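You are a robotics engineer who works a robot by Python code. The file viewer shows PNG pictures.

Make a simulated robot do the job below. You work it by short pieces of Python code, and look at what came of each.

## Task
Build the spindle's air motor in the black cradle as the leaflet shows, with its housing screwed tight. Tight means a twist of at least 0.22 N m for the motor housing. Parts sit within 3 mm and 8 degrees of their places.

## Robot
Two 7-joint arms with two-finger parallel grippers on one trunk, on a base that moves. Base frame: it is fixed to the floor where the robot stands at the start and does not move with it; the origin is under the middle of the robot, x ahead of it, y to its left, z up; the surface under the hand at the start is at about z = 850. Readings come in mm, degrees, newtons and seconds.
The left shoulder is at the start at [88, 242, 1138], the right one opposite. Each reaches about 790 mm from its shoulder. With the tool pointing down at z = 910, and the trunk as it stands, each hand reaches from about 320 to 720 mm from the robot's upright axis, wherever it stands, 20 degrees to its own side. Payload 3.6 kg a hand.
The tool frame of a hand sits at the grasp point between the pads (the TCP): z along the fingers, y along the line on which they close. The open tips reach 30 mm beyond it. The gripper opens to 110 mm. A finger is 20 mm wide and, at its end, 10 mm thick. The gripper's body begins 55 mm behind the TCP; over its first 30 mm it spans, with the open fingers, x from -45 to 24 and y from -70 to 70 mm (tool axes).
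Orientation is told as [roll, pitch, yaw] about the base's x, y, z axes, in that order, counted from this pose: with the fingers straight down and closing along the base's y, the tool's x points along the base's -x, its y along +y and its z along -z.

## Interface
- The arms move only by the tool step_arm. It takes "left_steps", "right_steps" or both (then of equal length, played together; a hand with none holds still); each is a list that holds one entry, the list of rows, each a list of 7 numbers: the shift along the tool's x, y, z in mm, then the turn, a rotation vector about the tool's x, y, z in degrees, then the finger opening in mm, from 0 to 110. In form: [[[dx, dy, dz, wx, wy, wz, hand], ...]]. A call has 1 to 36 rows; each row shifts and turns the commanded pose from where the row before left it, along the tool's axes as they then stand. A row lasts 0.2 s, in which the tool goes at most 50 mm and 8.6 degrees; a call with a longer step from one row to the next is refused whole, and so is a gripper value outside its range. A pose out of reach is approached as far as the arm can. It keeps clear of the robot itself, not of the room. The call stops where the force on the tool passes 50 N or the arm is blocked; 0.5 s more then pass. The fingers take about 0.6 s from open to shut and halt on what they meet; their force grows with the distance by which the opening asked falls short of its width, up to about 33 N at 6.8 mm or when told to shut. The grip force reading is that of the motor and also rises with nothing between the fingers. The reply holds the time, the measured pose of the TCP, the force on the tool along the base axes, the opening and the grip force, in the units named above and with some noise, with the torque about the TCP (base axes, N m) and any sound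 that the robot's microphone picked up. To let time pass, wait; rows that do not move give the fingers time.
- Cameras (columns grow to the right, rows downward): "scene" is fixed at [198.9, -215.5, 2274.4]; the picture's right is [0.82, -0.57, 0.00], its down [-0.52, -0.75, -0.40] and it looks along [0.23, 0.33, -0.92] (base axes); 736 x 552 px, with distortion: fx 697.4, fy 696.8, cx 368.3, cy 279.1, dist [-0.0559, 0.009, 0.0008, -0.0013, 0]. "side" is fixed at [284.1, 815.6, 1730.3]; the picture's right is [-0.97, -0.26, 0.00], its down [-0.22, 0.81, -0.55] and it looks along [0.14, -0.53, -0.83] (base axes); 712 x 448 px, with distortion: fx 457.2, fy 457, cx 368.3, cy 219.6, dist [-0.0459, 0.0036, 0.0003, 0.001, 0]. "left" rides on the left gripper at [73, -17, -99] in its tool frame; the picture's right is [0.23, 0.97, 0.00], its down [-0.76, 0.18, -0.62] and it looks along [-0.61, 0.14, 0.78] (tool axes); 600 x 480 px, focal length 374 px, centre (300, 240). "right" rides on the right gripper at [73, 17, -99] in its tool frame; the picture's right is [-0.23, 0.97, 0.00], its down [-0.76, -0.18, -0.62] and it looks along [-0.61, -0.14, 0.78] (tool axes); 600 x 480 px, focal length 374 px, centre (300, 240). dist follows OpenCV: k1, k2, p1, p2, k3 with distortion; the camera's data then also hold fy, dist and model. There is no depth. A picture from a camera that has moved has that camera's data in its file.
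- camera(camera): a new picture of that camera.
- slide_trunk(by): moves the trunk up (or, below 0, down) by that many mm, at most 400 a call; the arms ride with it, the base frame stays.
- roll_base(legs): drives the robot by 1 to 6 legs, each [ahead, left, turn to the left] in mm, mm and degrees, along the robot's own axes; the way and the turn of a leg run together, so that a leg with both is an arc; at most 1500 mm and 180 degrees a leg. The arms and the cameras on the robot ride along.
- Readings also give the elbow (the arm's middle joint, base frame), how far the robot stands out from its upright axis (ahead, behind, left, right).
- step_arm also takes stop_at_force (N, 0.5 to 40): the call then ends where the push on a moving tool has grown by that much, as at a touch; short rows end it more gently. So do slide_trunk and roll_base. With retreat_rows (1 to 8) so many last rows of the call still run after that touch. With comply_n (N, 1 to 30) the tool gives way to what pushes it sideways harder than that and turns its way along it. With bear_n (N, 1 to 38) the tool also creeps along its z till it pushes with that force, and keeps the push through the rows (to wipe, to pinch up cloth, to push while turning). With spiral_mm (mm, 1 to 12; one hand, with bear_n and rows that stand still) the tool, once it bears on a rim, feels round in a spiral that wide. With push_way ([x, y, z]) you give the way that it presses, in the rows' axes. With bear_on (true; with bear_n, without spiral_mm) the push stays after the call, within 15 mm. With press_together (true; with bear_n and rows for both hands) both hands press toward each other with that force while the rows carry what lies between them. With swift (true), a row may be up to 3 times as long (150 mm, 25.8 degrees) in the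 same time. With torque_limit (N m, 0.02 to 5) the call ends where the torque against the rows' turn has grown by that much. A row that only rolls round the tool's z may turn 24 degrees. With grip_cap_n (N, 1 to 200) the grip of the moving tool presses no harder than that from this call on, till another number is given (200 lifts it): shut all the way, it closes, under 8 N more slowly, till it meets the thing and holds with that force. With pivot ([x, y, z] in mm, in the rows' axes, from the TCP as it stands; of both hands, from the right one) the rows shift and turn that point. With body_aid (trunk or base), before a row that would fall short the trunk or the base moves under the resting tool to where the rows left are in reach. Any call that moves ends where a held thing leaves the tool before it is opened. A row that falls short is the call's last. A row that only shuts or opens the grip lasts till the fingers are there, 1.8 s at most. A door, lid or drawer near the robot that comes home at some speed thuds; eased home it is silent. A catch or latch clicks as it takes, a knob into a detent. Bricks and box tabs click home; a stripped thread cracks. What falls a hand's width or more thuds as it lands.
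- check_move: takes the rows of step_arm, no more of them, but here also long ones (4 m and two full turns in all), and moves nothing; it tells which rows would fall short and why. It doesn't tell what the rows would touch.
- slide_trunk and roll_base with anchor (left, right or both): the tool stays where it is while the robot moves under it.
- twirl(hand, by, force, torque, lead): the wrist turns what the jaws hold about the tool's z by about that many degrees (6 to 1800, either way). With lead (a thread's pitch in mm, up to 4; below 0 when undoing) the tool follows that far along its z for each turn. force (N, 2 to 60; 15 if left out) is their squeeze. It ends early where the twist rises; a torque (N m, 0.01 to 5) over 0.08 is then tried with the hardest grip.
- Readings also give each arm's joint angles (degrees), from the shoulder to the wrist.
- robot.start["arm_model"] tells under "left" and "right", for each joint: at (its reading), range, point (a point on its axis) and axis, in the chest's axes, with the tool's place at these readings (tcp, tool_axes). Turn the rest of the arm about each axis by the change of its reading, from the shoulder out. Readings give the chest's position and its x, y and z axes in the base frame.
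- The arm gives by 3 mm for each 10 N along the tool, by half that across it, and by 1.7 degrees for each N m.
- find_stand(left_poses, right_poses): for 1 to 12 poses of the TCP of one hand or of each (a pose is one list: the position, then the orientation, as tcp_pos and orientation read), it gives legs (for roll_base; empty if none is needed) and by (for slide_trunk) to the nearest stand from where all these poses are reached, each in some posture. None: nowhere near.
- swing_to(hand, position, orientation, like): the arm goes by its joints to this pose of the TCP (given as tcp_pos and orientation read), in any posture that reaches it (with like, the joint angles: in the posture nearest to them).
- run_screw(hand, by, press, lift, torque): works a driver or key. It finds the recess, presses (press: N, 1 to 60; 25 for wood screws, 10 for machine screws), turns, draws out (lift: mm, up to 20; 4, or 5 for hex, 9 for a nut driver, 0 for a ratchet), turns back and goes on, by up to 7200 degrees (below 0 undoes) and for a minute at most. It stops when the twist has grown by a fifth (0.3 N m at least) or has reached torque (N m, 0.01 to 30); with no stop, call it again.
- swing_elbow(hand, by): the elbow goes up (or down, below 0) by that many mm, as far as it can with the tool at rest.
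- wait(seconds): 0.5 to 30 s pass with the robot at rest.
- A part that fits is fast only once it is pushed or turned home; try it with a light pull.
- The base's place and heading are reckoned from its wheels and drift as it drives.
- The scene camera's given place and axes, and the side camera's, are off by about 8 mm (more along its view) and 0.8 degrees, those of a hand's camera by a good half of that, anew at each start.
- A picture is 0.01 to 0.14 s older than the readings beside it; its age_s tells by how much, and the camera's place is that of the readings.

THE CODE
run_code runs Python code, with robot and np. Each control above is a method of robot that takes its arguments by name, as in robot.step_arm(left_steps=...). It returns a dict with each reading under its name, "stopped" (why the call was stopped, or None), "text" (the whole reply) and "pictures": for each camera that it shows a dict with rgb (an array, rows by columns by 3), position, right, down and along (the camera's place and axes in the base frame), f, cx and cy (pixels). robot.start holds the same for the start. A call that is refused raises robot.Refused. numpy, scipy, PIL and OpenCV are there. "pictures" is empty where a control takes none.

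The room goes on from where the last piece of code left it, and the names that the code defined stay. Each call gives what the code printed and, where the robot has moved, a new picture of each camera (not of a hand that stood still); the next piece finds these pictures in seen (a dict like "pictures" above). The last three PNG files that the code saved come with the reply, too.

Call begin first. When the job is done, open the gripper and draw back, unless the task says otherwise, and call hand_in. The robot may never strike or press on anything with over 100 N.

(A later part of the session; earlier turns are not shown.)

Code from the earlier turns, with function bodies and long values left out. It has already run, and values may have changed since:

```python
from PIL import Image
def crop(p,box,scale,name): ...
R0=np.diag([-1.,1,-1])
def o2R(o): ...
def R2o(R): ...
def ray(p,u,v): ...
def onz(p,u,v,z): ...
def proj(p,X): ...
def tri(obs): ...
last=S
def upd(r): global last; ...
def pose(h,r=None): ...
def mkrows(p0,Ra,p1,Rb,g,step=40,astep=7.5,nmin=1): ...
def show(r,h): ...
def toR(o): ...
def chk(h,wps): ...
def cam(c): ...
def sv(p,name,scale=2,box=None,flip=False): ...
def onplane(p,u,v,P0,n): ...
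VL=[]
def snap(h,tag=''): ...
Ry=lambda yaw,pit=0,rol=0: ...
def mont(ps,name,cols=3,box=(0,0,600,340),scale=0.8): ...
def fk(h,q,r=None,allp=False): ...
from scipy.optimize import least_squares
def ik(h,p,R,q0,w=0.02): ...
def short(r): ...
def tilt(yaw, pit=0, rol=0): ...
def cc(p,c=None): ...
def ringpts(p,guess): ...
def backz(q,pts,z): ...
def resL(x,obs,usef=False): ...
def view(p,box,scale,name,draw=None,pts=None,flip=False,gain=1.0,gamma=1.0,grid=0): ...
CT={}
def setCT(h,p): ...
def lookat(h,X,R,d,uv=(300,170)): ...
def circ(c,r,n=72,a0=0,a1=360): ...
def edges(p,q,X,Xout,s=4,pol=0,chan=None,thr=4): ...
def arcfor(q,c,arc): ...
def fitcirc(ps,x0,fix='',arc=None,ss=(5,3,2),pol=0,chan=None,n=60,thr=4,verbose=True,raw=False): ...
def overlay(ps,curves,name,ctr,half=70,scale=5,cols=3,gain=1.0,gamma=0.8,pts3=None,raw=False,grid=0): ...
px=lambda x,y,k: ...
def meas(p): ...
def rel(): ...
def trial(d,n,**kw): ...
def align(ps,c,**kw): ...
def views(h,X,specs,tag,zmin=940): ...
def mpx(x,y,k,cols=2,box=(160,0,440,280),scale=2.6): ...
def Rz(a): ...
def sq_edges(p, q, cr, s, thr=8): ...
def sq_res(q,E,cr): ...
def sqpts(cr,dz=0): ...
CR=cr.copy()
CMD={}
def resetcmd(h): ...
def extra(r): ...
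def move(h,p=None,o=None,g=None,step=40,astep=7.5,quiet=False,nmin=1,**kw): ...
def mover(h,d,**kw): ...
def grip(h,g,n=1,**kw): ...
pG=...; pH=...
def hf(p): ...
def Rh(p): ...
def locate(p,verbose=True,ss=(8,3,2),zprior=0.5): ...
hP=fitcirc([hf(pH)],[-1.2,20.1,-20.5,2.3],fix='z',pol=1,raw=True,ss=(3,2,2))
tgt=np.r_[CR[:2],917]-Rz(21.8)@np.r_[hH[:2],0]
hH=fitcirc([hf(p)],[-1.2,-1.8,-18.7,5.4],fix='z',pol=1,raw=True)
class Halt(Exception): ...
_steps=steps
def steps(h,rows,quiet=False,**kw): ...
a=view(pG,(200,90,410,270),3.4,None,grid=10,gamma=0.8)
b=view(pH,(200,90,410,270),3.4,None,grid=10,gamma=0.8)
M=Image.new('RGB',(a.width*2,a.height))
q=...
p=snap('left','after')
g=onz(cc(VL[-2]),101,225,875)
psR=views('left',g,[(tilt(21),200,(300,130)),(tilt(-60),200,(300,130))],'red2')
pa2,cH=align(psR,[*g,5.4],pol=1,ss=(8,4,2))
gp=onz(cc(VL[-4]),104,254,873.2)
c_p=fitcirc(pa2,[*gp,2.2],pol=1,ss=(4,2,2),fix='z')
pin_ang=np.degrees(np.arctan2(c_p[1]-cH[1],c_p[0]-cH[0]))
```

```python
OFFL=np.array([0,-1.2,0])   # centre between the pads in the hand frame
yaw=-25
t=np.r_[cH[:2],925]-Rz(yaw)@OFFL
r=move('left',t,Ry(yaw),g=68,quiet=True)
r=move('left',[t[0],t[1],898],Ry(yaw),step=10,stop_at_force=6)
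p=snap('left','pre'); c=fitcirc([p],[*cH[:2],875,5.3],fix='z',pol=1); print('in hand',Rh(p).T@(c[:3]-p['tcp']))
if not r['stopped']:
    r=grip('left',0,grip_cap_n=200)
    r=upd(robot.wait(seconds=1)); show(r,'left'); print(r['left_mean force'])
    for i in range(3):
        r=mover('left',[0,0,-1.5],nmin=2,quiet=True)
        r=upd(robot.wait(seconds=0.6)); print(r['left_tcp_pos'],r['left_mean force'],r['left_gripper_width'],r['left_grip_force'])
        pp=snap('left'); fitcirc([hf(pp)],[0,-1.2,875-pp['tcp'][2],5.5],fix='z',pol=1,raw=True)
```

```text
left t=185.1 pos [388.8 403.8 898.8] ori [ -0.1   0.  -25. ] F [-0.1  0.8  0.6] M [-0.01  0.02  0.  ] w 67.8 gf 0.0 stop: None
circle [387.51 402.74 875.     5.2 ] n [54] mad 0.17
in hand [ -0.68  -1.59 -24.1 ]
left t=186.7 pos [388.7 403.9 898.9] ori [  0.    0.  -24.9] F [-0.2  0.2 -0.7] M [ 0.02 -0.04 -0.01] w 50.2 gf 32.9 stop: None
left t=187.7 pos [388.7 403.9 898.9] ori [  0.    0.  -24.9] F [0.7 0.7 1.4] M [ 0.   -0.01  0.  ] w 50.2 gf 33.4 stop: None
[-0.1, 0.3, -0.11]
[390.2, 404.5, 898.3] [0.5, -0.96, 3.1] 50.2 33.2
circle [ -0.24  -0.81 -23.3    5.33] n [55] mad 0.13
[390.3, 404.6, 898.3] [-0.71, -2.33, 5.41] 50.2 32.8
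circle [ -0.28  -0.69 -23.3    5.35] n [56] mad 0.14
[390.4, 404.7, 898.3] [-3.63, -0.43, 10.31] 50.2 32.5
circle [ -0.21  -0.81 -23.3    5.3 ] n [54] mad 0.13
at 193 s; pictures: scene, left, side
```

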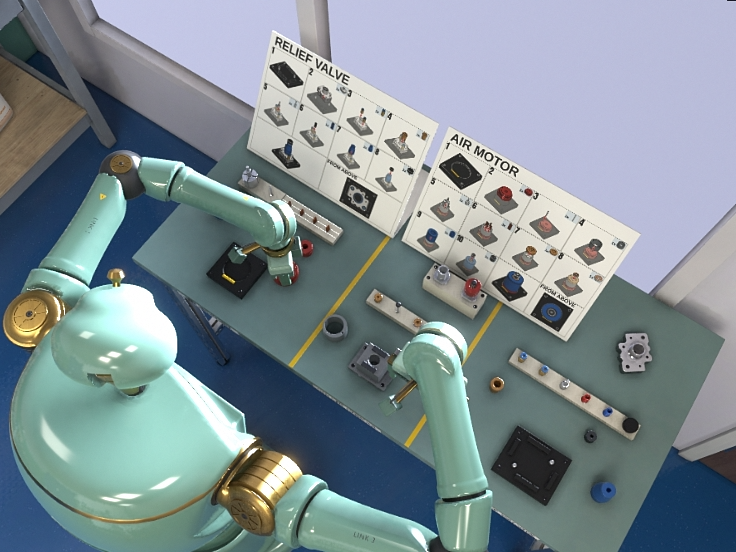

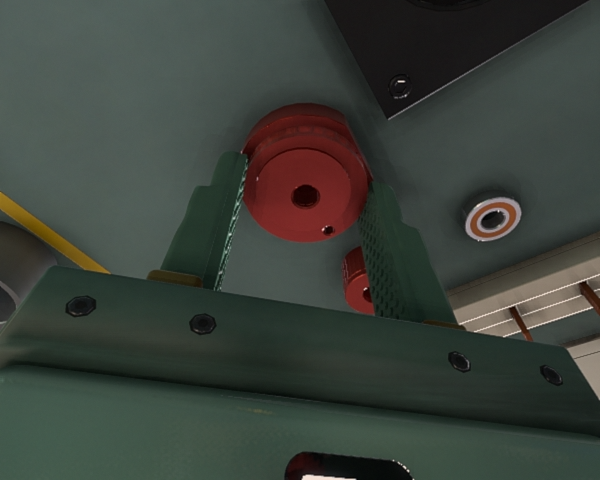

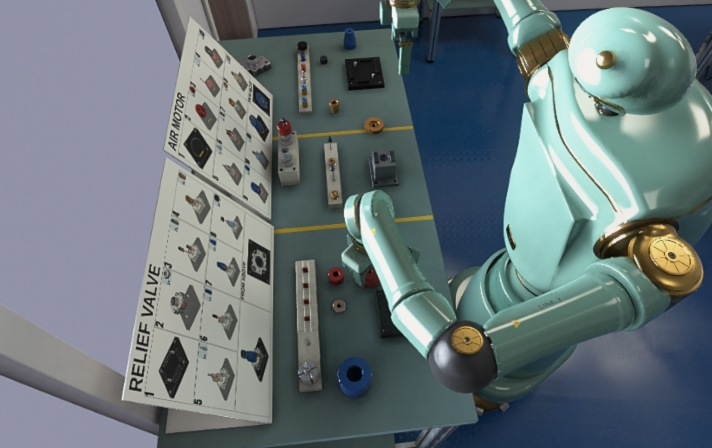

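```python
r=mover('left',[0,0,4.5],quiet=True)
r=grip('left',60)
resetcmd('left')
r=move('left',[t[0],t[1],894.5],Ry(yaw),step=3,stop_at_force=6)
r=grip('left',0); r=grip('left',0,n=3)
pG=snap('left','grip'); zH=875-pG['tcp'][2]
def plate_in_hand(p):
    q=hf(p)
    a=fitcirc([q],[0,-1,zH-0.9,25.5],fix='z',arc=('far',50),chan=[1,-1,0],pol=-1,raw=True,verbose=False)
    b=fitcirc([q],[0,-1,zH,5.5],fix='z',pol=1,raw=True,verbose=False)
    ang=np.radians(pin_ang-yaw)
    c=fitcirc([q],[b[0]+22*np.cos(ang),b[1]+22*np.sin(ang),zH-1.8,2.2],fix='z',pol=1,raw=True,verbose=False,ss=(3,2,2))
    an=np.degrees(np.arctan2(c[1]-b[1],c[0]-b[0]))
    print('t',last['time_s'],'top',a,'hole',b,'pin ang %.1f'%an,'w',last['left_gripper_width'],last['left_grip_force'],last['left_mean force'])
    return b,an
plate_in_hand(pG)
r=mover('left',[0,0,5],step=2,quiet=True)
plate_in_hand(snap('left'))
for y_ in (-10,-40,-10,-40,-25):
    r=move('left',None,Ry(y_),quiet=True)
    plate_in_hand(snap('left'))
r=upd(robot.wait(seconds=5)); plate_in_hand(snap('left'));
```

```text
left t=194.0 pos [390.7 405.4 897.7] ori [  0.    0.  -24.9] F [-1.  -0.1  1.5] M [ 0.   -0.03 -0.02] w 59.9 gf 0.0 stop: None
left t=194.8 pos [388.9 404.2 896.7] ori [  0.   0. -25.] F [-0.3  0.8 -0.2] M [-0.01 -0.01 -0.01] w 59.9 gf 0.1 stop: None
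left t=195.9 pos [388.7 404.7 895.6] ori [  0.    0.  -24.9] F [-0.8  0.5 -0.3] M [ 0.   -0.03 -0.02] w 50.1 gf 33.1 stop: None
left t=196.6 pos [388.8 404.7 895.6] ori [ -0.1   0.  -25. ] F [-0.5 -0.1 -0.6] M [ 0.03  0.03 -0.01] w 50.1 gf 32.7 stop: None
t 197.1 top [  0.07  -0.72 -21.5   26.03] hole [  0.43  -0.87 -20.6    5.34] pin ang 41.9 w 50.1 33.1 [0.18, 0.1, -0.06]
t 198.6 top [  0.01  -0.72 -21.5   26.09] hole [  0.47  -1.05 -20.6    5.35] pin ang 42.4 w 50.1 33.2 [0.28, -0.49, -1.46]
t 200.2 top [  0.43  -0.51 -21.5   25.74] hole [  0.46  -0.91 -20.6    5.46] pin ang 42.2 w 50.1 33.0 [-0.65, 0.02, -1.77]
t 201.8 top [  0.24  -0.69 -21.5   25.85] hole [  0.36  -0.9  -20.6    5.28] pin ang 41.8 w 50.1 32.8 [-0.31, -0.12, -1.62]
t 203.6 top [  0.47  -0.48 -21.5   25.7 ] hole [  0.47  -0.96 -20.6    5.46] pin ang 42.3 w 50.1 33.2 [0.16, -0.11, -2.2]
t 205.4 top [  0.28  -0.69 -21.5   25.82] hole [  0.41  -1.   -20.6    5.31] pin ang 42.0 w 50.1 32.7 [0.04, 0.0, -1.86]
t 206.8 top [  0.09  -0.7  -21.5   26.02] hole [  0.45  -0.92 -20.6    5.35] pin ang 42.0 w 50.1 32.9 [-0.29, -0.27, -1.78]
t 212.3 top [  0.09  -0.71 -21.5   26.03] hole [  0.52  -1.07 -20.6    5.37] pin ang 42.5 w 50.1 33.1 [-0.13, 0.34, -1.45]
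at 212 s; pictures: scene, side
```

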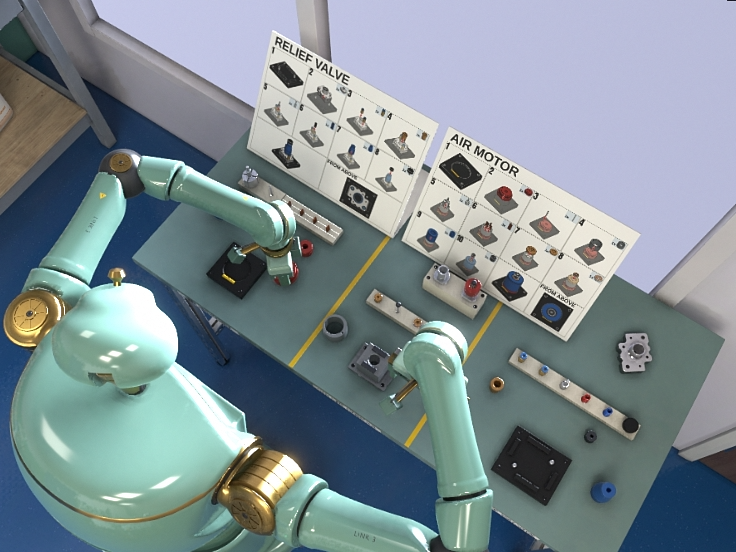

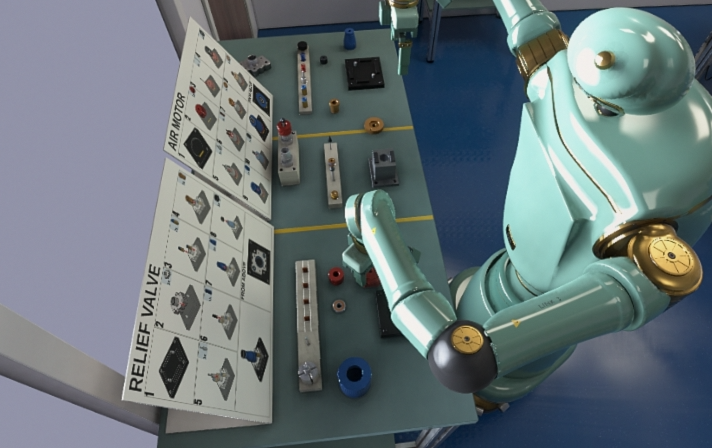

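```python
yawP=111.84-42.2
r=move('left',None,Ry(yawP),astep=5,quiet=True)
hb,an=plate_in_hand(snap('left'))
hb=np.array([0.35,-0.9,0])
r=move('left',[*CMD['left'][0][:2],918],step=8,quiet=True)
tgt=np.r_[CR[:2],918]-Rz(yawP)@hb
r=move('left',tgt,Ry(yawP),step=10)
p=locate(snap('left','hover')); plate_in_hand(p)
print('plate centre - cradle',(p['tcp']+Rh(p)@hb)[:2]-CR[:2], R2o(p['R']),'cmd',CMD['left'][0]-tgt)
overlay([p],[sqpts(CR),circ(CR,30.5)],'a.png',CR,half=140,scale=4,grid=20)
```

```text
t 217.1 top [ -0.03  -0.81 -21.5   26.1 ] hole [  0.51  -1.01 -20.6    5.36] pin ang 42.5 w 50.1 33.4 [-0.45, 0.12, -2.08]
left t=220.5 pos [302.7 467.1 920. ] ori [-0.2 -0.1 69.5] F [ 0.  -0.6 -1.7] M [-0.03 -0.05  0.01] w 50.1 gf 32.8 stop: None
locate off [-0.5  -0.49  0.79] inliers [(0, 15), (1, 17), (2, 40), (3, 32)]
t 221.0 top [  0.91  -1.45 -21.5   25.87] hole [  0.53  -1.05 -20.6    5.4 ] pin ang 42.5 w 50.1 32.9 [0.25, -0.05, -2.06]
plate centre - cradle [-0.8  -0.72] [-0.1 -0.1 69.5] cmd [-0.12 -0.02  0.33]
at 221 s; pictures: scene, left, side, a.png
```

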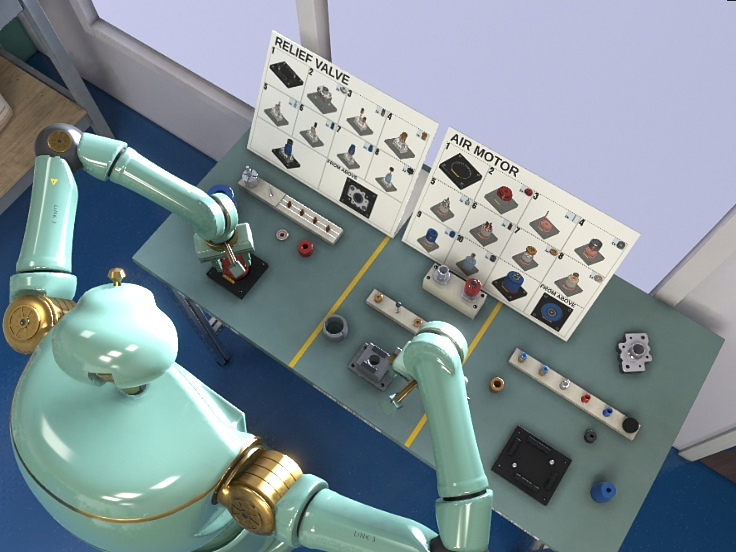

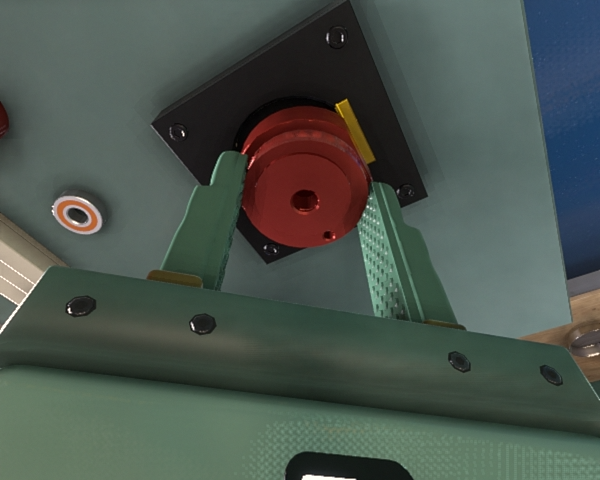

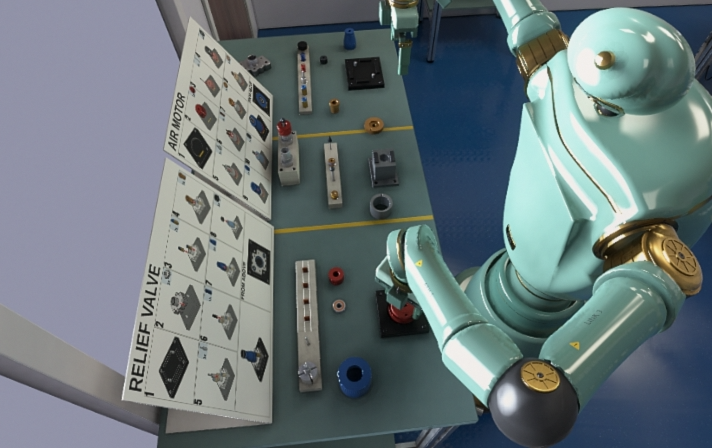

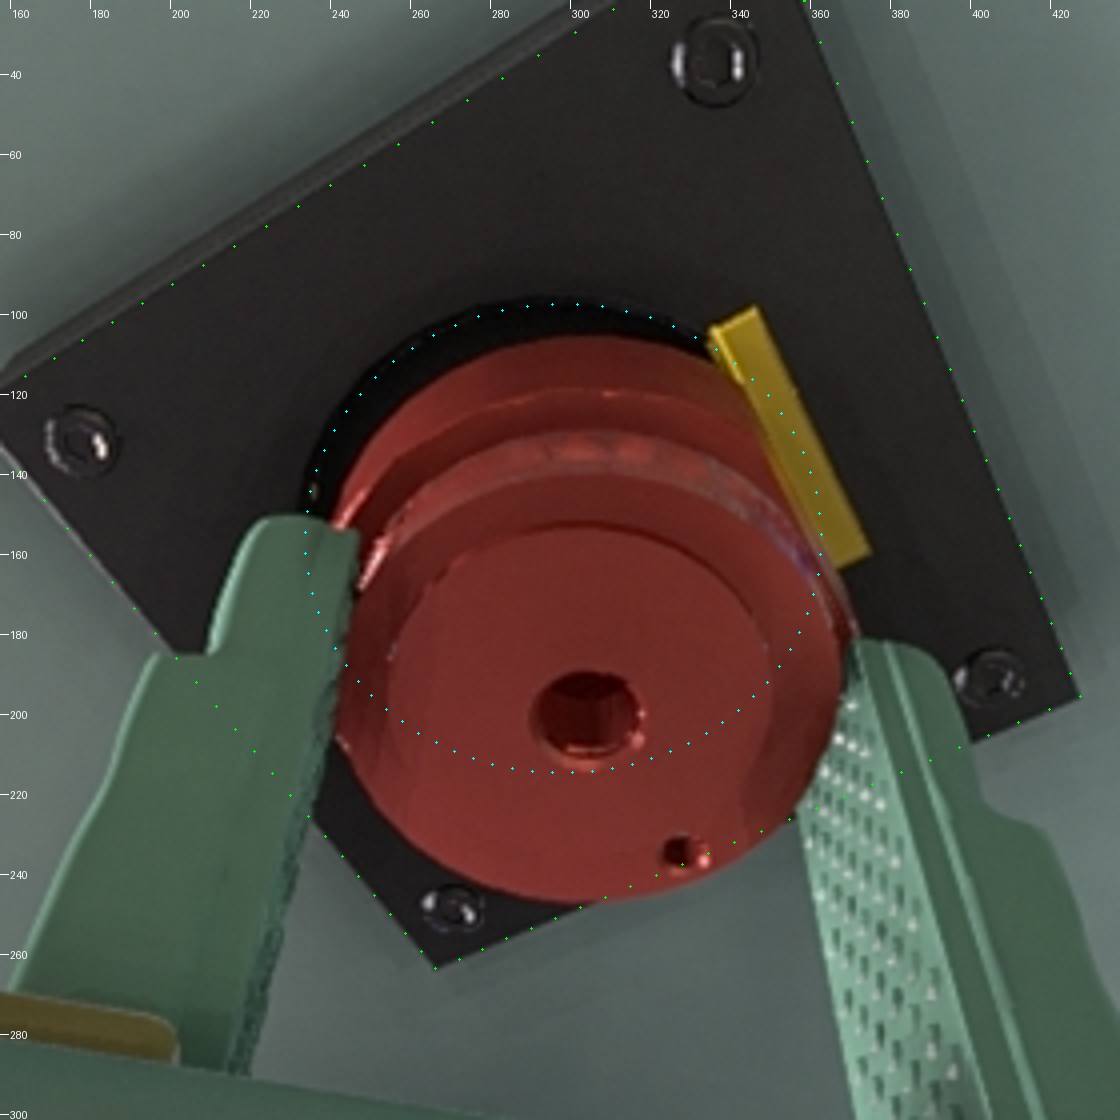

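```python
r=move('left',[tgt[0]+0.2,tgt[1]+0.2,900],Ry(69.4),step=1.5,stop_at_force=7,comply_n=3)
r=upd(robot.wait(seconds=0.6)); print(r['left_mean force'])
p=locate(snap('left','in')); print(p['tcp'],'bottom z',p['tcp'][2]-44.3,'centre err',(p['tcp']+Rh(p)@hb)[:2]-CR[:2]); plate_in_hand(p)
overlay([p],[sqpts(CR)],'a.png',CR,half=140,scale=4,grid=20)
```

```text
left t=223.0 pos [304.4 468.5 912. ] ori [-0.1 -0.1 69.5] F [ 0.4 -0.1 -1.7] M [-0.01 -0.01 -0.03] w 50.1 gf 32.9 stop: stopped in row 8 (left hand): the force on the tool changed by as much as was asked; the commanded pose now lies on the row's line, as far along as the tool got
   >> stopped in row 8 (left hand): the force on the tool changed by as much as was asked; the commanded pose now lies on the row's line, as far along as the tool got
[0.71, 0.18, -1.43]
locate off [-0.97  1.91  1.16] inliers [(0, 13), (1, 29), (2, 40), (3, 32)]
[303.33 470.31 913.26] bottom z 868.9600704218599 centre err [-0.07  3.08]
t 224.2 top [  0.55  -0.68 -21.5   26.39] hole [  0.51  -1.   -20.6    5.34] pin ang 42.6 w 50.1 33.1 [0.56, 0.24, -1.82]
at 224 s; pictures: scene, left, side, a.png
```

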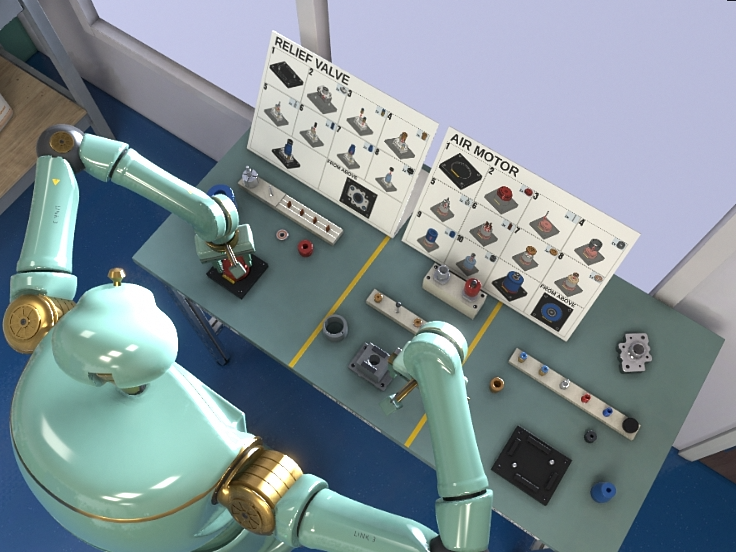

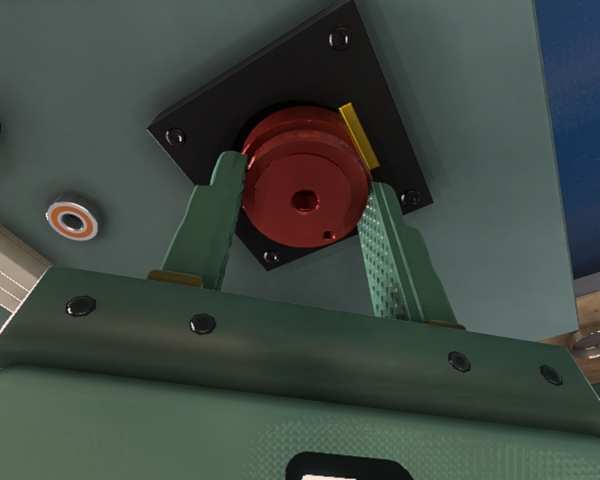

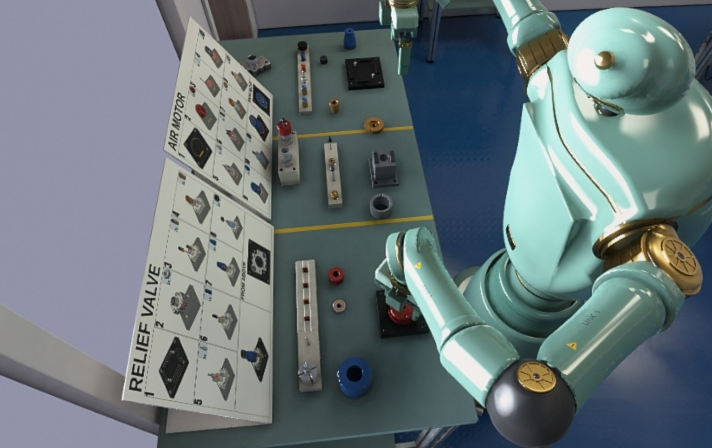

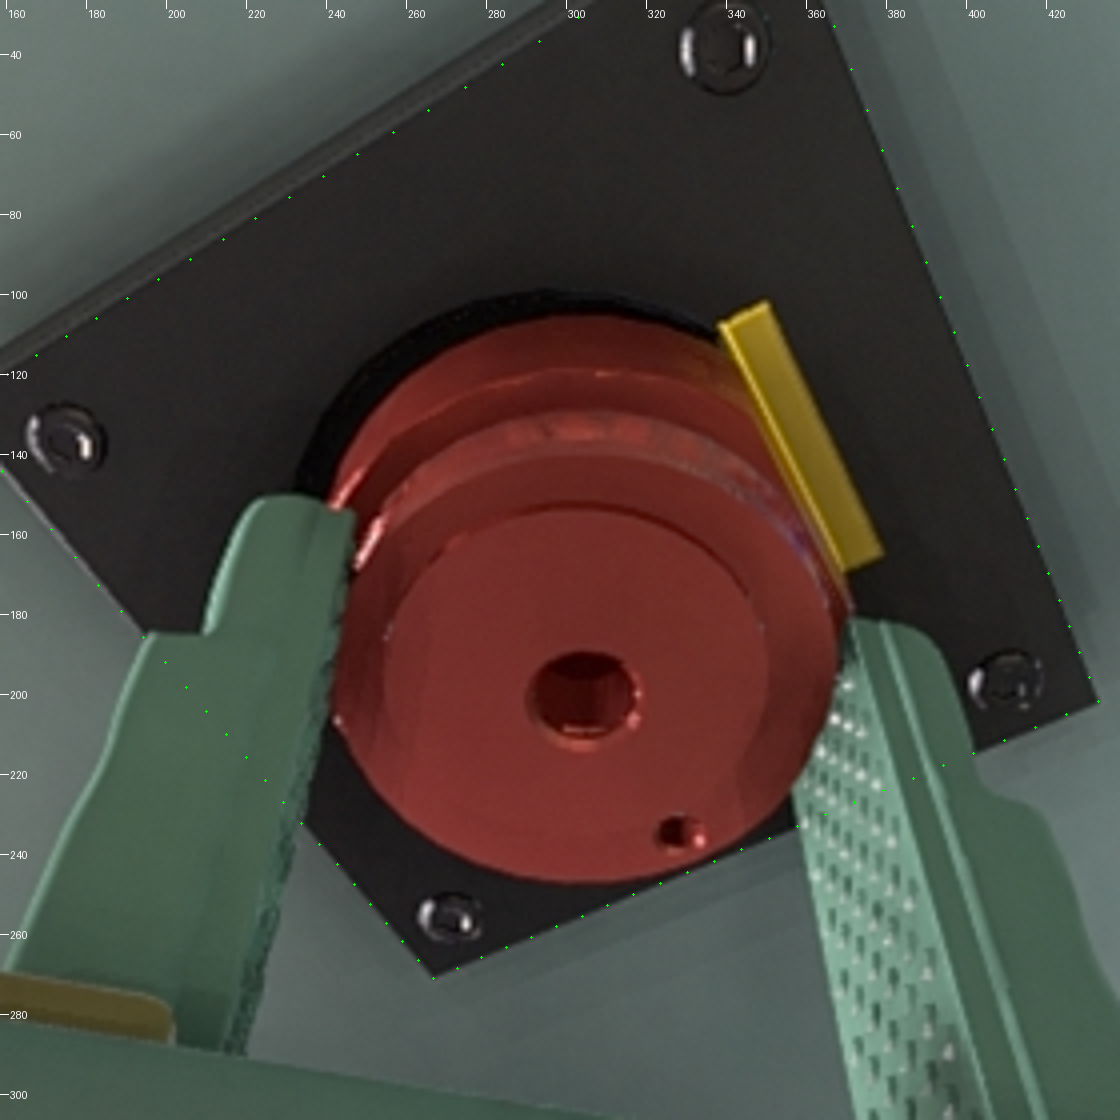

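```python
def state(h,hb,zb,tag='in',ctr=None):
    p=locate(snap(h,tag),verbose=False)
    X=p['tcp']+Rh(p)@np.r_[hb[:2],-zb]
    ctr=CR[:2] if ctr is None else np.array(ctr[:2])
    print('   true tcp',p['tcp'],'read',np.array(last[h+'_tcp_pos']),'part err',X[:2]-ctr,'bottom z %.1f'%X[2],'F',last[h+'_mean force'],'ori',R2o(p['R']))
    return p,X
r=mover('left',[0,-2,0],quiet=True)
p,X=state('left',hb,44.3)
r=steps('left',[[0,0,0,0,0,0,0]]*5,bear_n=10,spiral_mm=4)
p,X=state('left',hb,44.3); plate_in_hand(p)
overlay([p],[sqpts(CR)],'a.png',CR,half=140,scale=4,grid=20)
```

```text
true tcp [301.56 468.26 913.57] read [302.7 466.5 913. ] part err [-1.74  1.08] bottom z 869.3 F [-0.22, 0.25, -1.42] ori [-0.1 -0.1 69.5]
left t=229.1 pos [305.7 466.2 907.5] ori [-0.2 -0.2 69.5] F [ 0.6  0.3 -2.2] M [ 0.01 -0.03 -0.01] w 50.1 gf 32.8 stop: stopped in row 5 (left hand): it sank and bears again, or is held from two sides; the commanded pose is now the measured one
   >> the left tool went since the first touch: [2.2, 1.1, -5.3] | stopped in row 5 (left hand): it sank and bears again, or is held from two sides; the commanded pose is now the measured one
   true tcp [304.44 467.98 907.59] read [305.8 466.3 907.5] part err [1.24 0.84] bottom z 863.3 F [-0.35, 0.14, -1.77] ori [-0.2 -0.2 69.5]
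t 229.6 top [  0.78  -0.62 -21.5   26.19] hole [  0.45  -0.94 -20.6    5.31] pin ang 41.9 w 50.1 33.0 [-0.35, 0.14, -1.77]
at 230 s; pictures: scene, left, side, a.png
```

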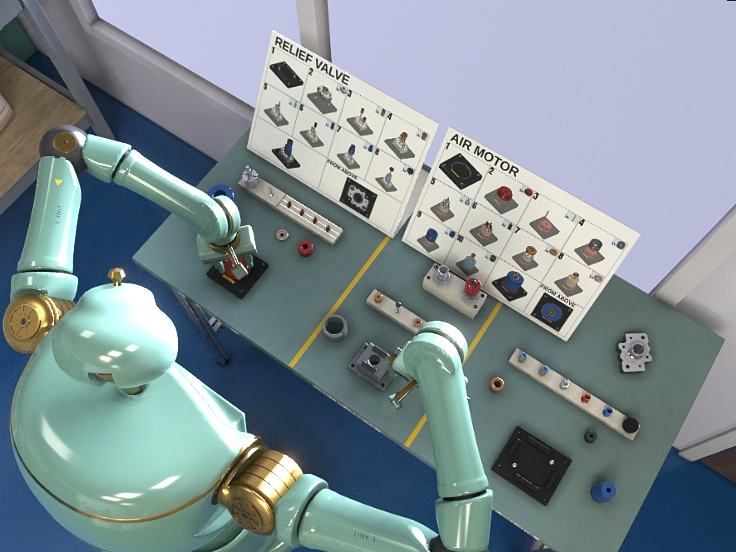

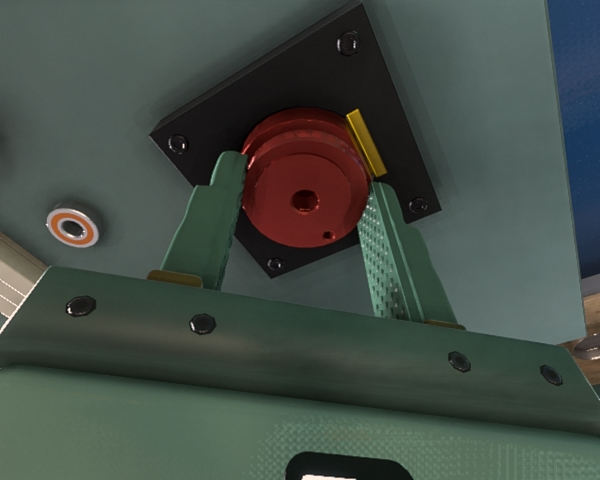

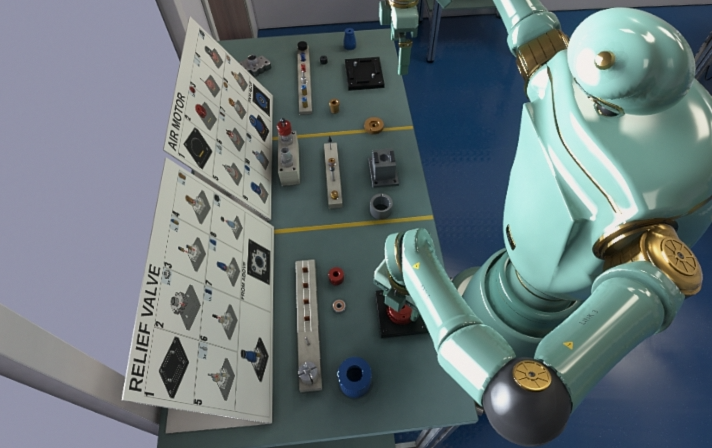

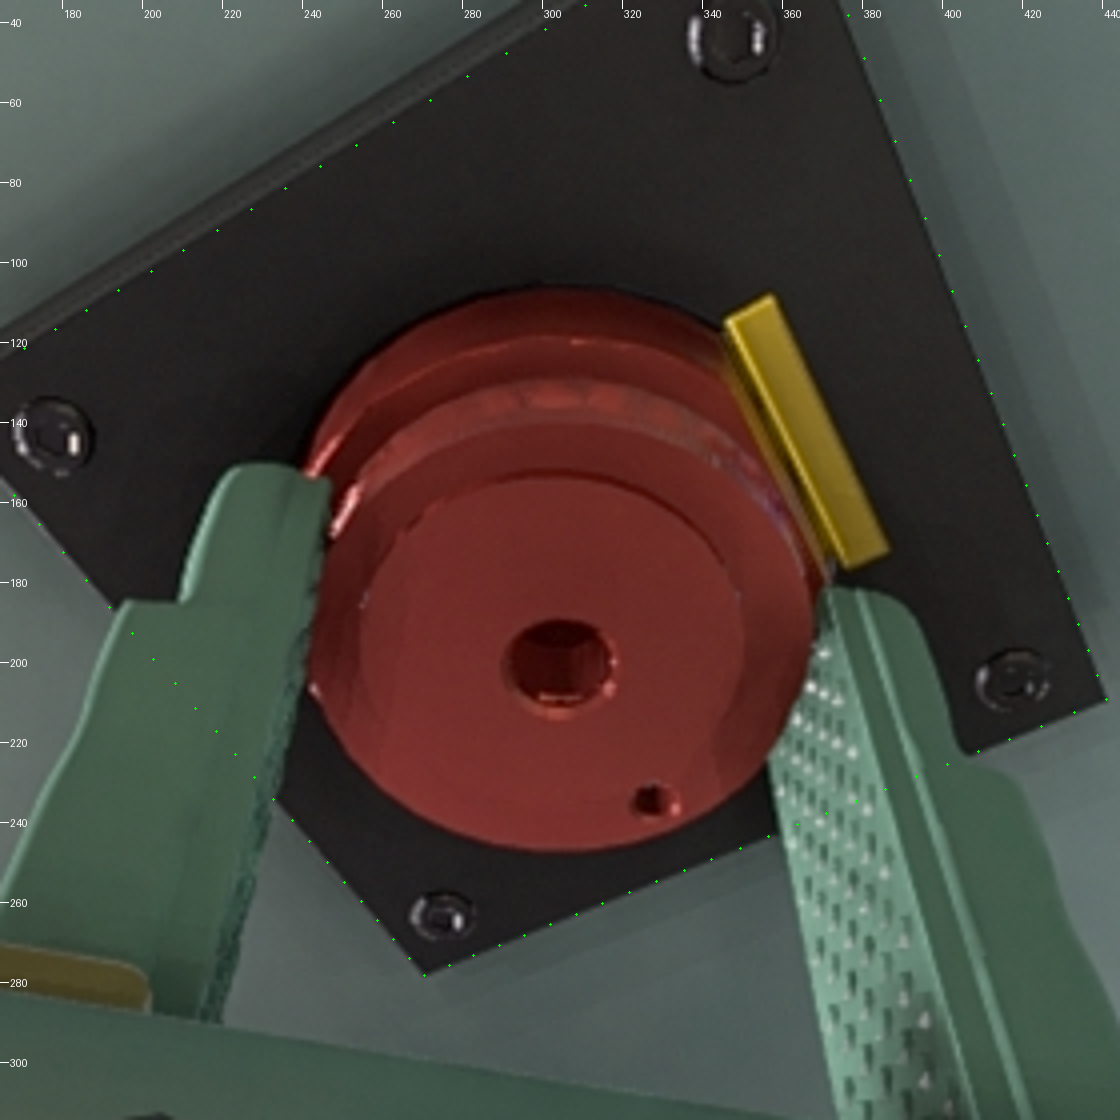

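```python
r=steps('left',[[0,0,0,0,0,0,0]]*8,bear_n=12,comply_n=3)
p,X=state('left',hb,44.3)
r=grip('left',66)
r=mover('left',[0,0,45],step=10,quiet=True)
r=grip('left',110,quiet=True)
ps=views('left',[*CR[:2],880],[(tilt(70),200,(300,150)),(tilt(0),200,(300,150)),(tilt(-80),200,(300,150)),(tilt(-160),200,(300,150))],'red_in')
ps=[locate(p) for p in ps]
cH=fitcirc(ps,[*CR[:2],886,5.4],pol=1)
cP=fitcirc(ps,[*(cH[:3]+Rz(111.84)@[22,0,-1.8]),2.2],pol=1,ss=(3,2,2))
cT=fitcirc(ps,[*cH[:2],cH[2]-1,25.8],arc=('far',60),chan=[1,-1,0],pol=-1)
cB=fitcirc(ps,[*(cH[:3]+Rz(111.84)@[-2,0,1]),19.3],thr=1.5,ss=(2,1.5))
print('pin angle',np.degrees(np.arctan2(cP[1]-cH[1],cP[0]-cH[0])))
overlay(ps,[circ(c,c[3]) for c in (cH,cP,cT,cB)],'a.png',cH,half=85,scale=4,cols=2)
```

```text
left t=231.3 pos [305.7 466.3 907.4] ori [-0.2 -0.2 69.5] F [ 0.  -0.7  8.3] M [0.05 0.08 0.  ] w 50.1 gf 33.5 stop: None
   true tcp [304.38 468.   907.44] read [305.7 466.3 907.4] part err [1.18 0.86] bottom z 863.1 F [-0.09, -0.5, 8.23] ori [-0.2 -0.2 69.5]
left t=232.8 pos [305.8 467.  906.9] ori [-0.1 -0.1 69.5] F [-0.5  0.3 -0.8] M [-0.01 -0.01  0.02] w 66.1 gf 0.0 stop: None
left t=245.3 pos [308.5 465.6 952.4] ori [  -0.1   -0.2 -160. ] F [-0.2  0.2  1.1] M [ 0.01  0.01 -0.01] w 110.2 gf 0.0 stop: None
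[92.8, 40.2, -80.3, 119.2, 127.7, -119.7, -62.6]
locate off [ 0.98 -0.04  1.79] inliers [(0, 40), (1, 40), (2, 40), (3, 30)]
locate off [-0.19  0.43  1.63] inliers [(0, 34), (1, 40), (2, 40), (3, 40)]
locate off [-0.2  -0.45  0.1 ] inliers [(0, 37), (1, 40), (2, 40), (3, 39)]
locate off [-1.57  0.58  0.91] inliers [(1, 40), (2, 40), (3, 40)]
circle [305.04 467.5  887.4    5.27] n [56, 59, 56, 59] mad 0.29
circle [296.72 487.83 885.6    2.23] n [60, 45, 59, 60] mad 0.19
circle [304.9  467.62 887.35  26.12] n [60, 60, 60, 60] mad 0.17
circle [305.64 465.68 888.49  19.4 ] n [49, 44, 38, 48] mad 0.24
pin angle 112.24376337786177
at 245 s; pictures: scene, left, side, a.png
```

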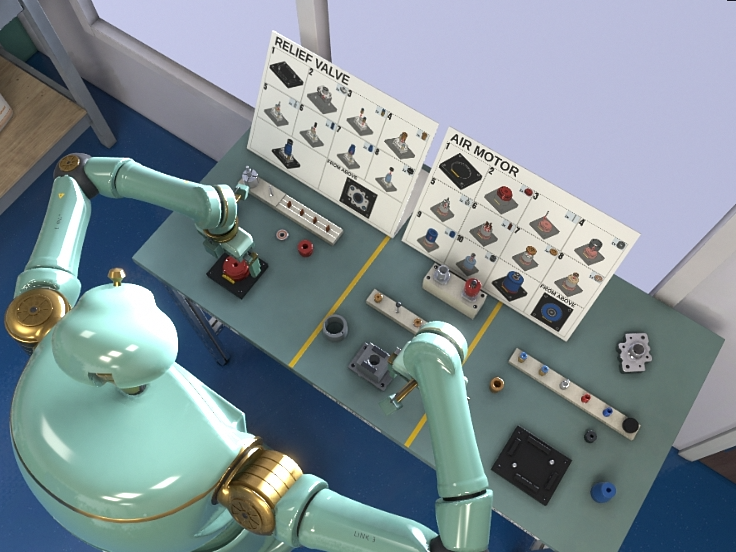

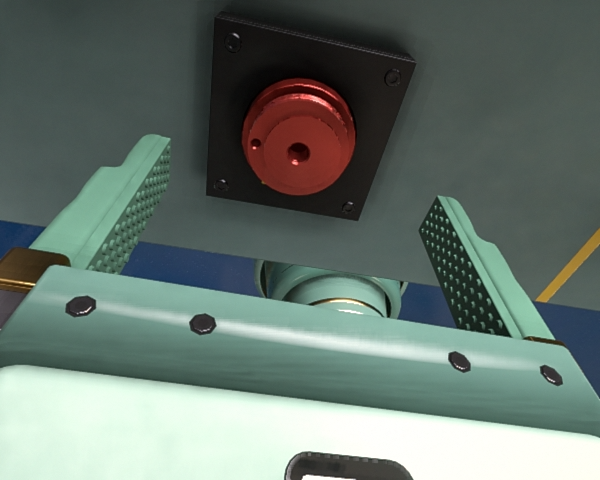

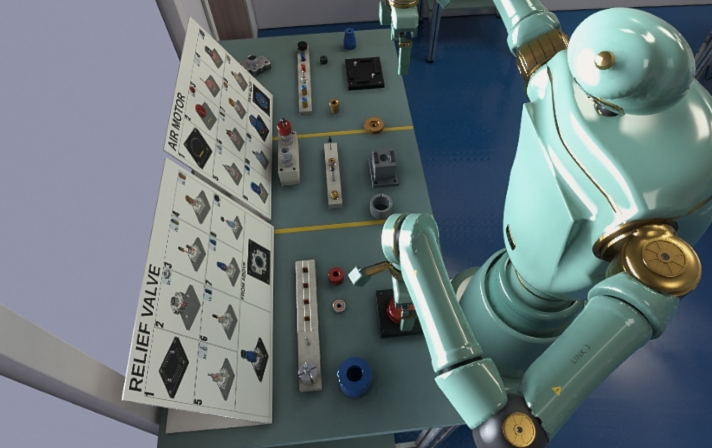

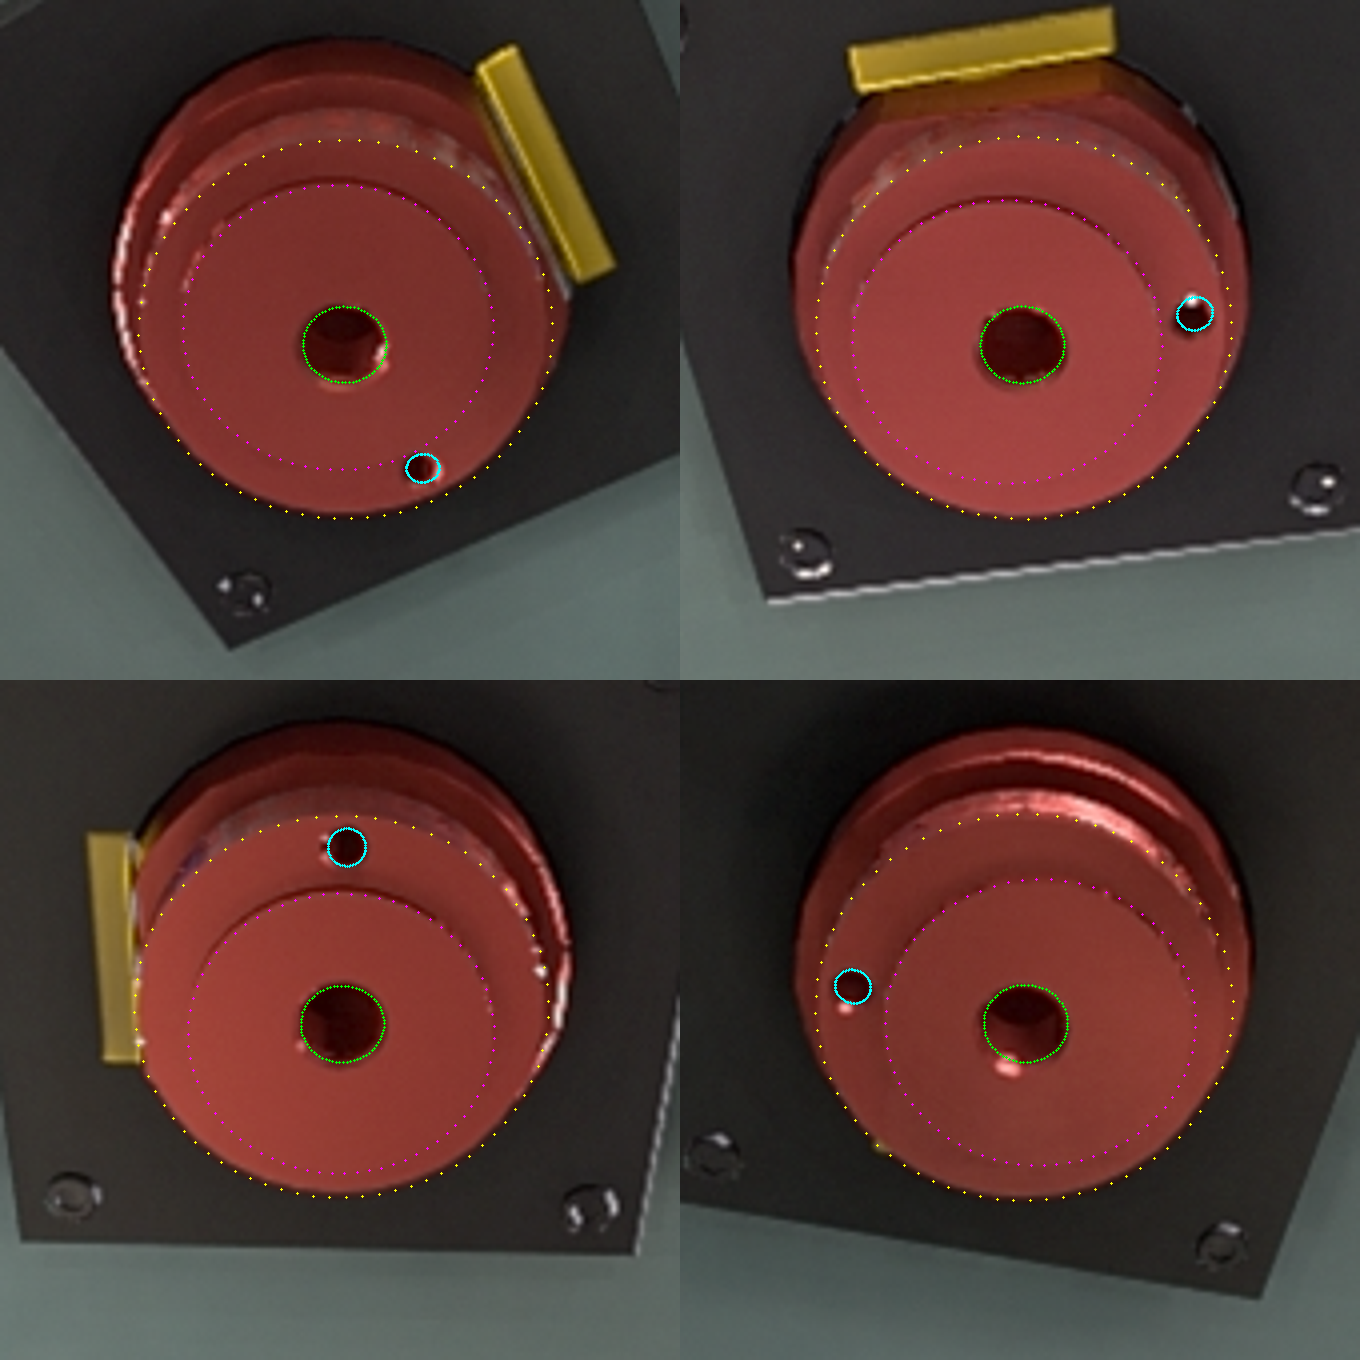

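```python
AX=cH[:2].copy(); PINH=cP[:3].copy(); ZRED=886.0
print(tri([(cc(VL[9]),418,273),(cc(VL[13]),129,58)]),tri([(cc(VL[9]),406,235),(cc(VL[13]),157,40)]))
pinT=tri([(cc(VL[9]),418,273),(cc(VL[13]),129,58)])[0]
r=move('left',[380,520,1000],Ry(-60),quiet=True)
psP=views('left',pinT+[-8,22,-15],[(tilt(-60),220,(300,150)),(tilt(21),220,(300,150)),(tilt(21,-20),230,(300,170)),(tilt(80),220,(300,150))],'pin',zmin=955)
mont(psP,'a.png',cols=2,box=(160,20,440,280),scale=2.6)
```

```text
(array([462.73, 585.5 , 904.85]), [0.11, 0.11]) (array([462.13, 585.16, 868.49]), [0.7, 0.7])
left t=257.6 pos [453.4 595.4 981.5] ori [ 0.1  0.  79.7] F [-0.2  0.4  0.7] M [0. 0. 0.] w 110.2 gf 0.1 stop: None
[117.6, 27.8, -115.3, 69.8, 139.0, -95.3, 123.6]
at 258 s; pictures: scene, left, side, a.png
```

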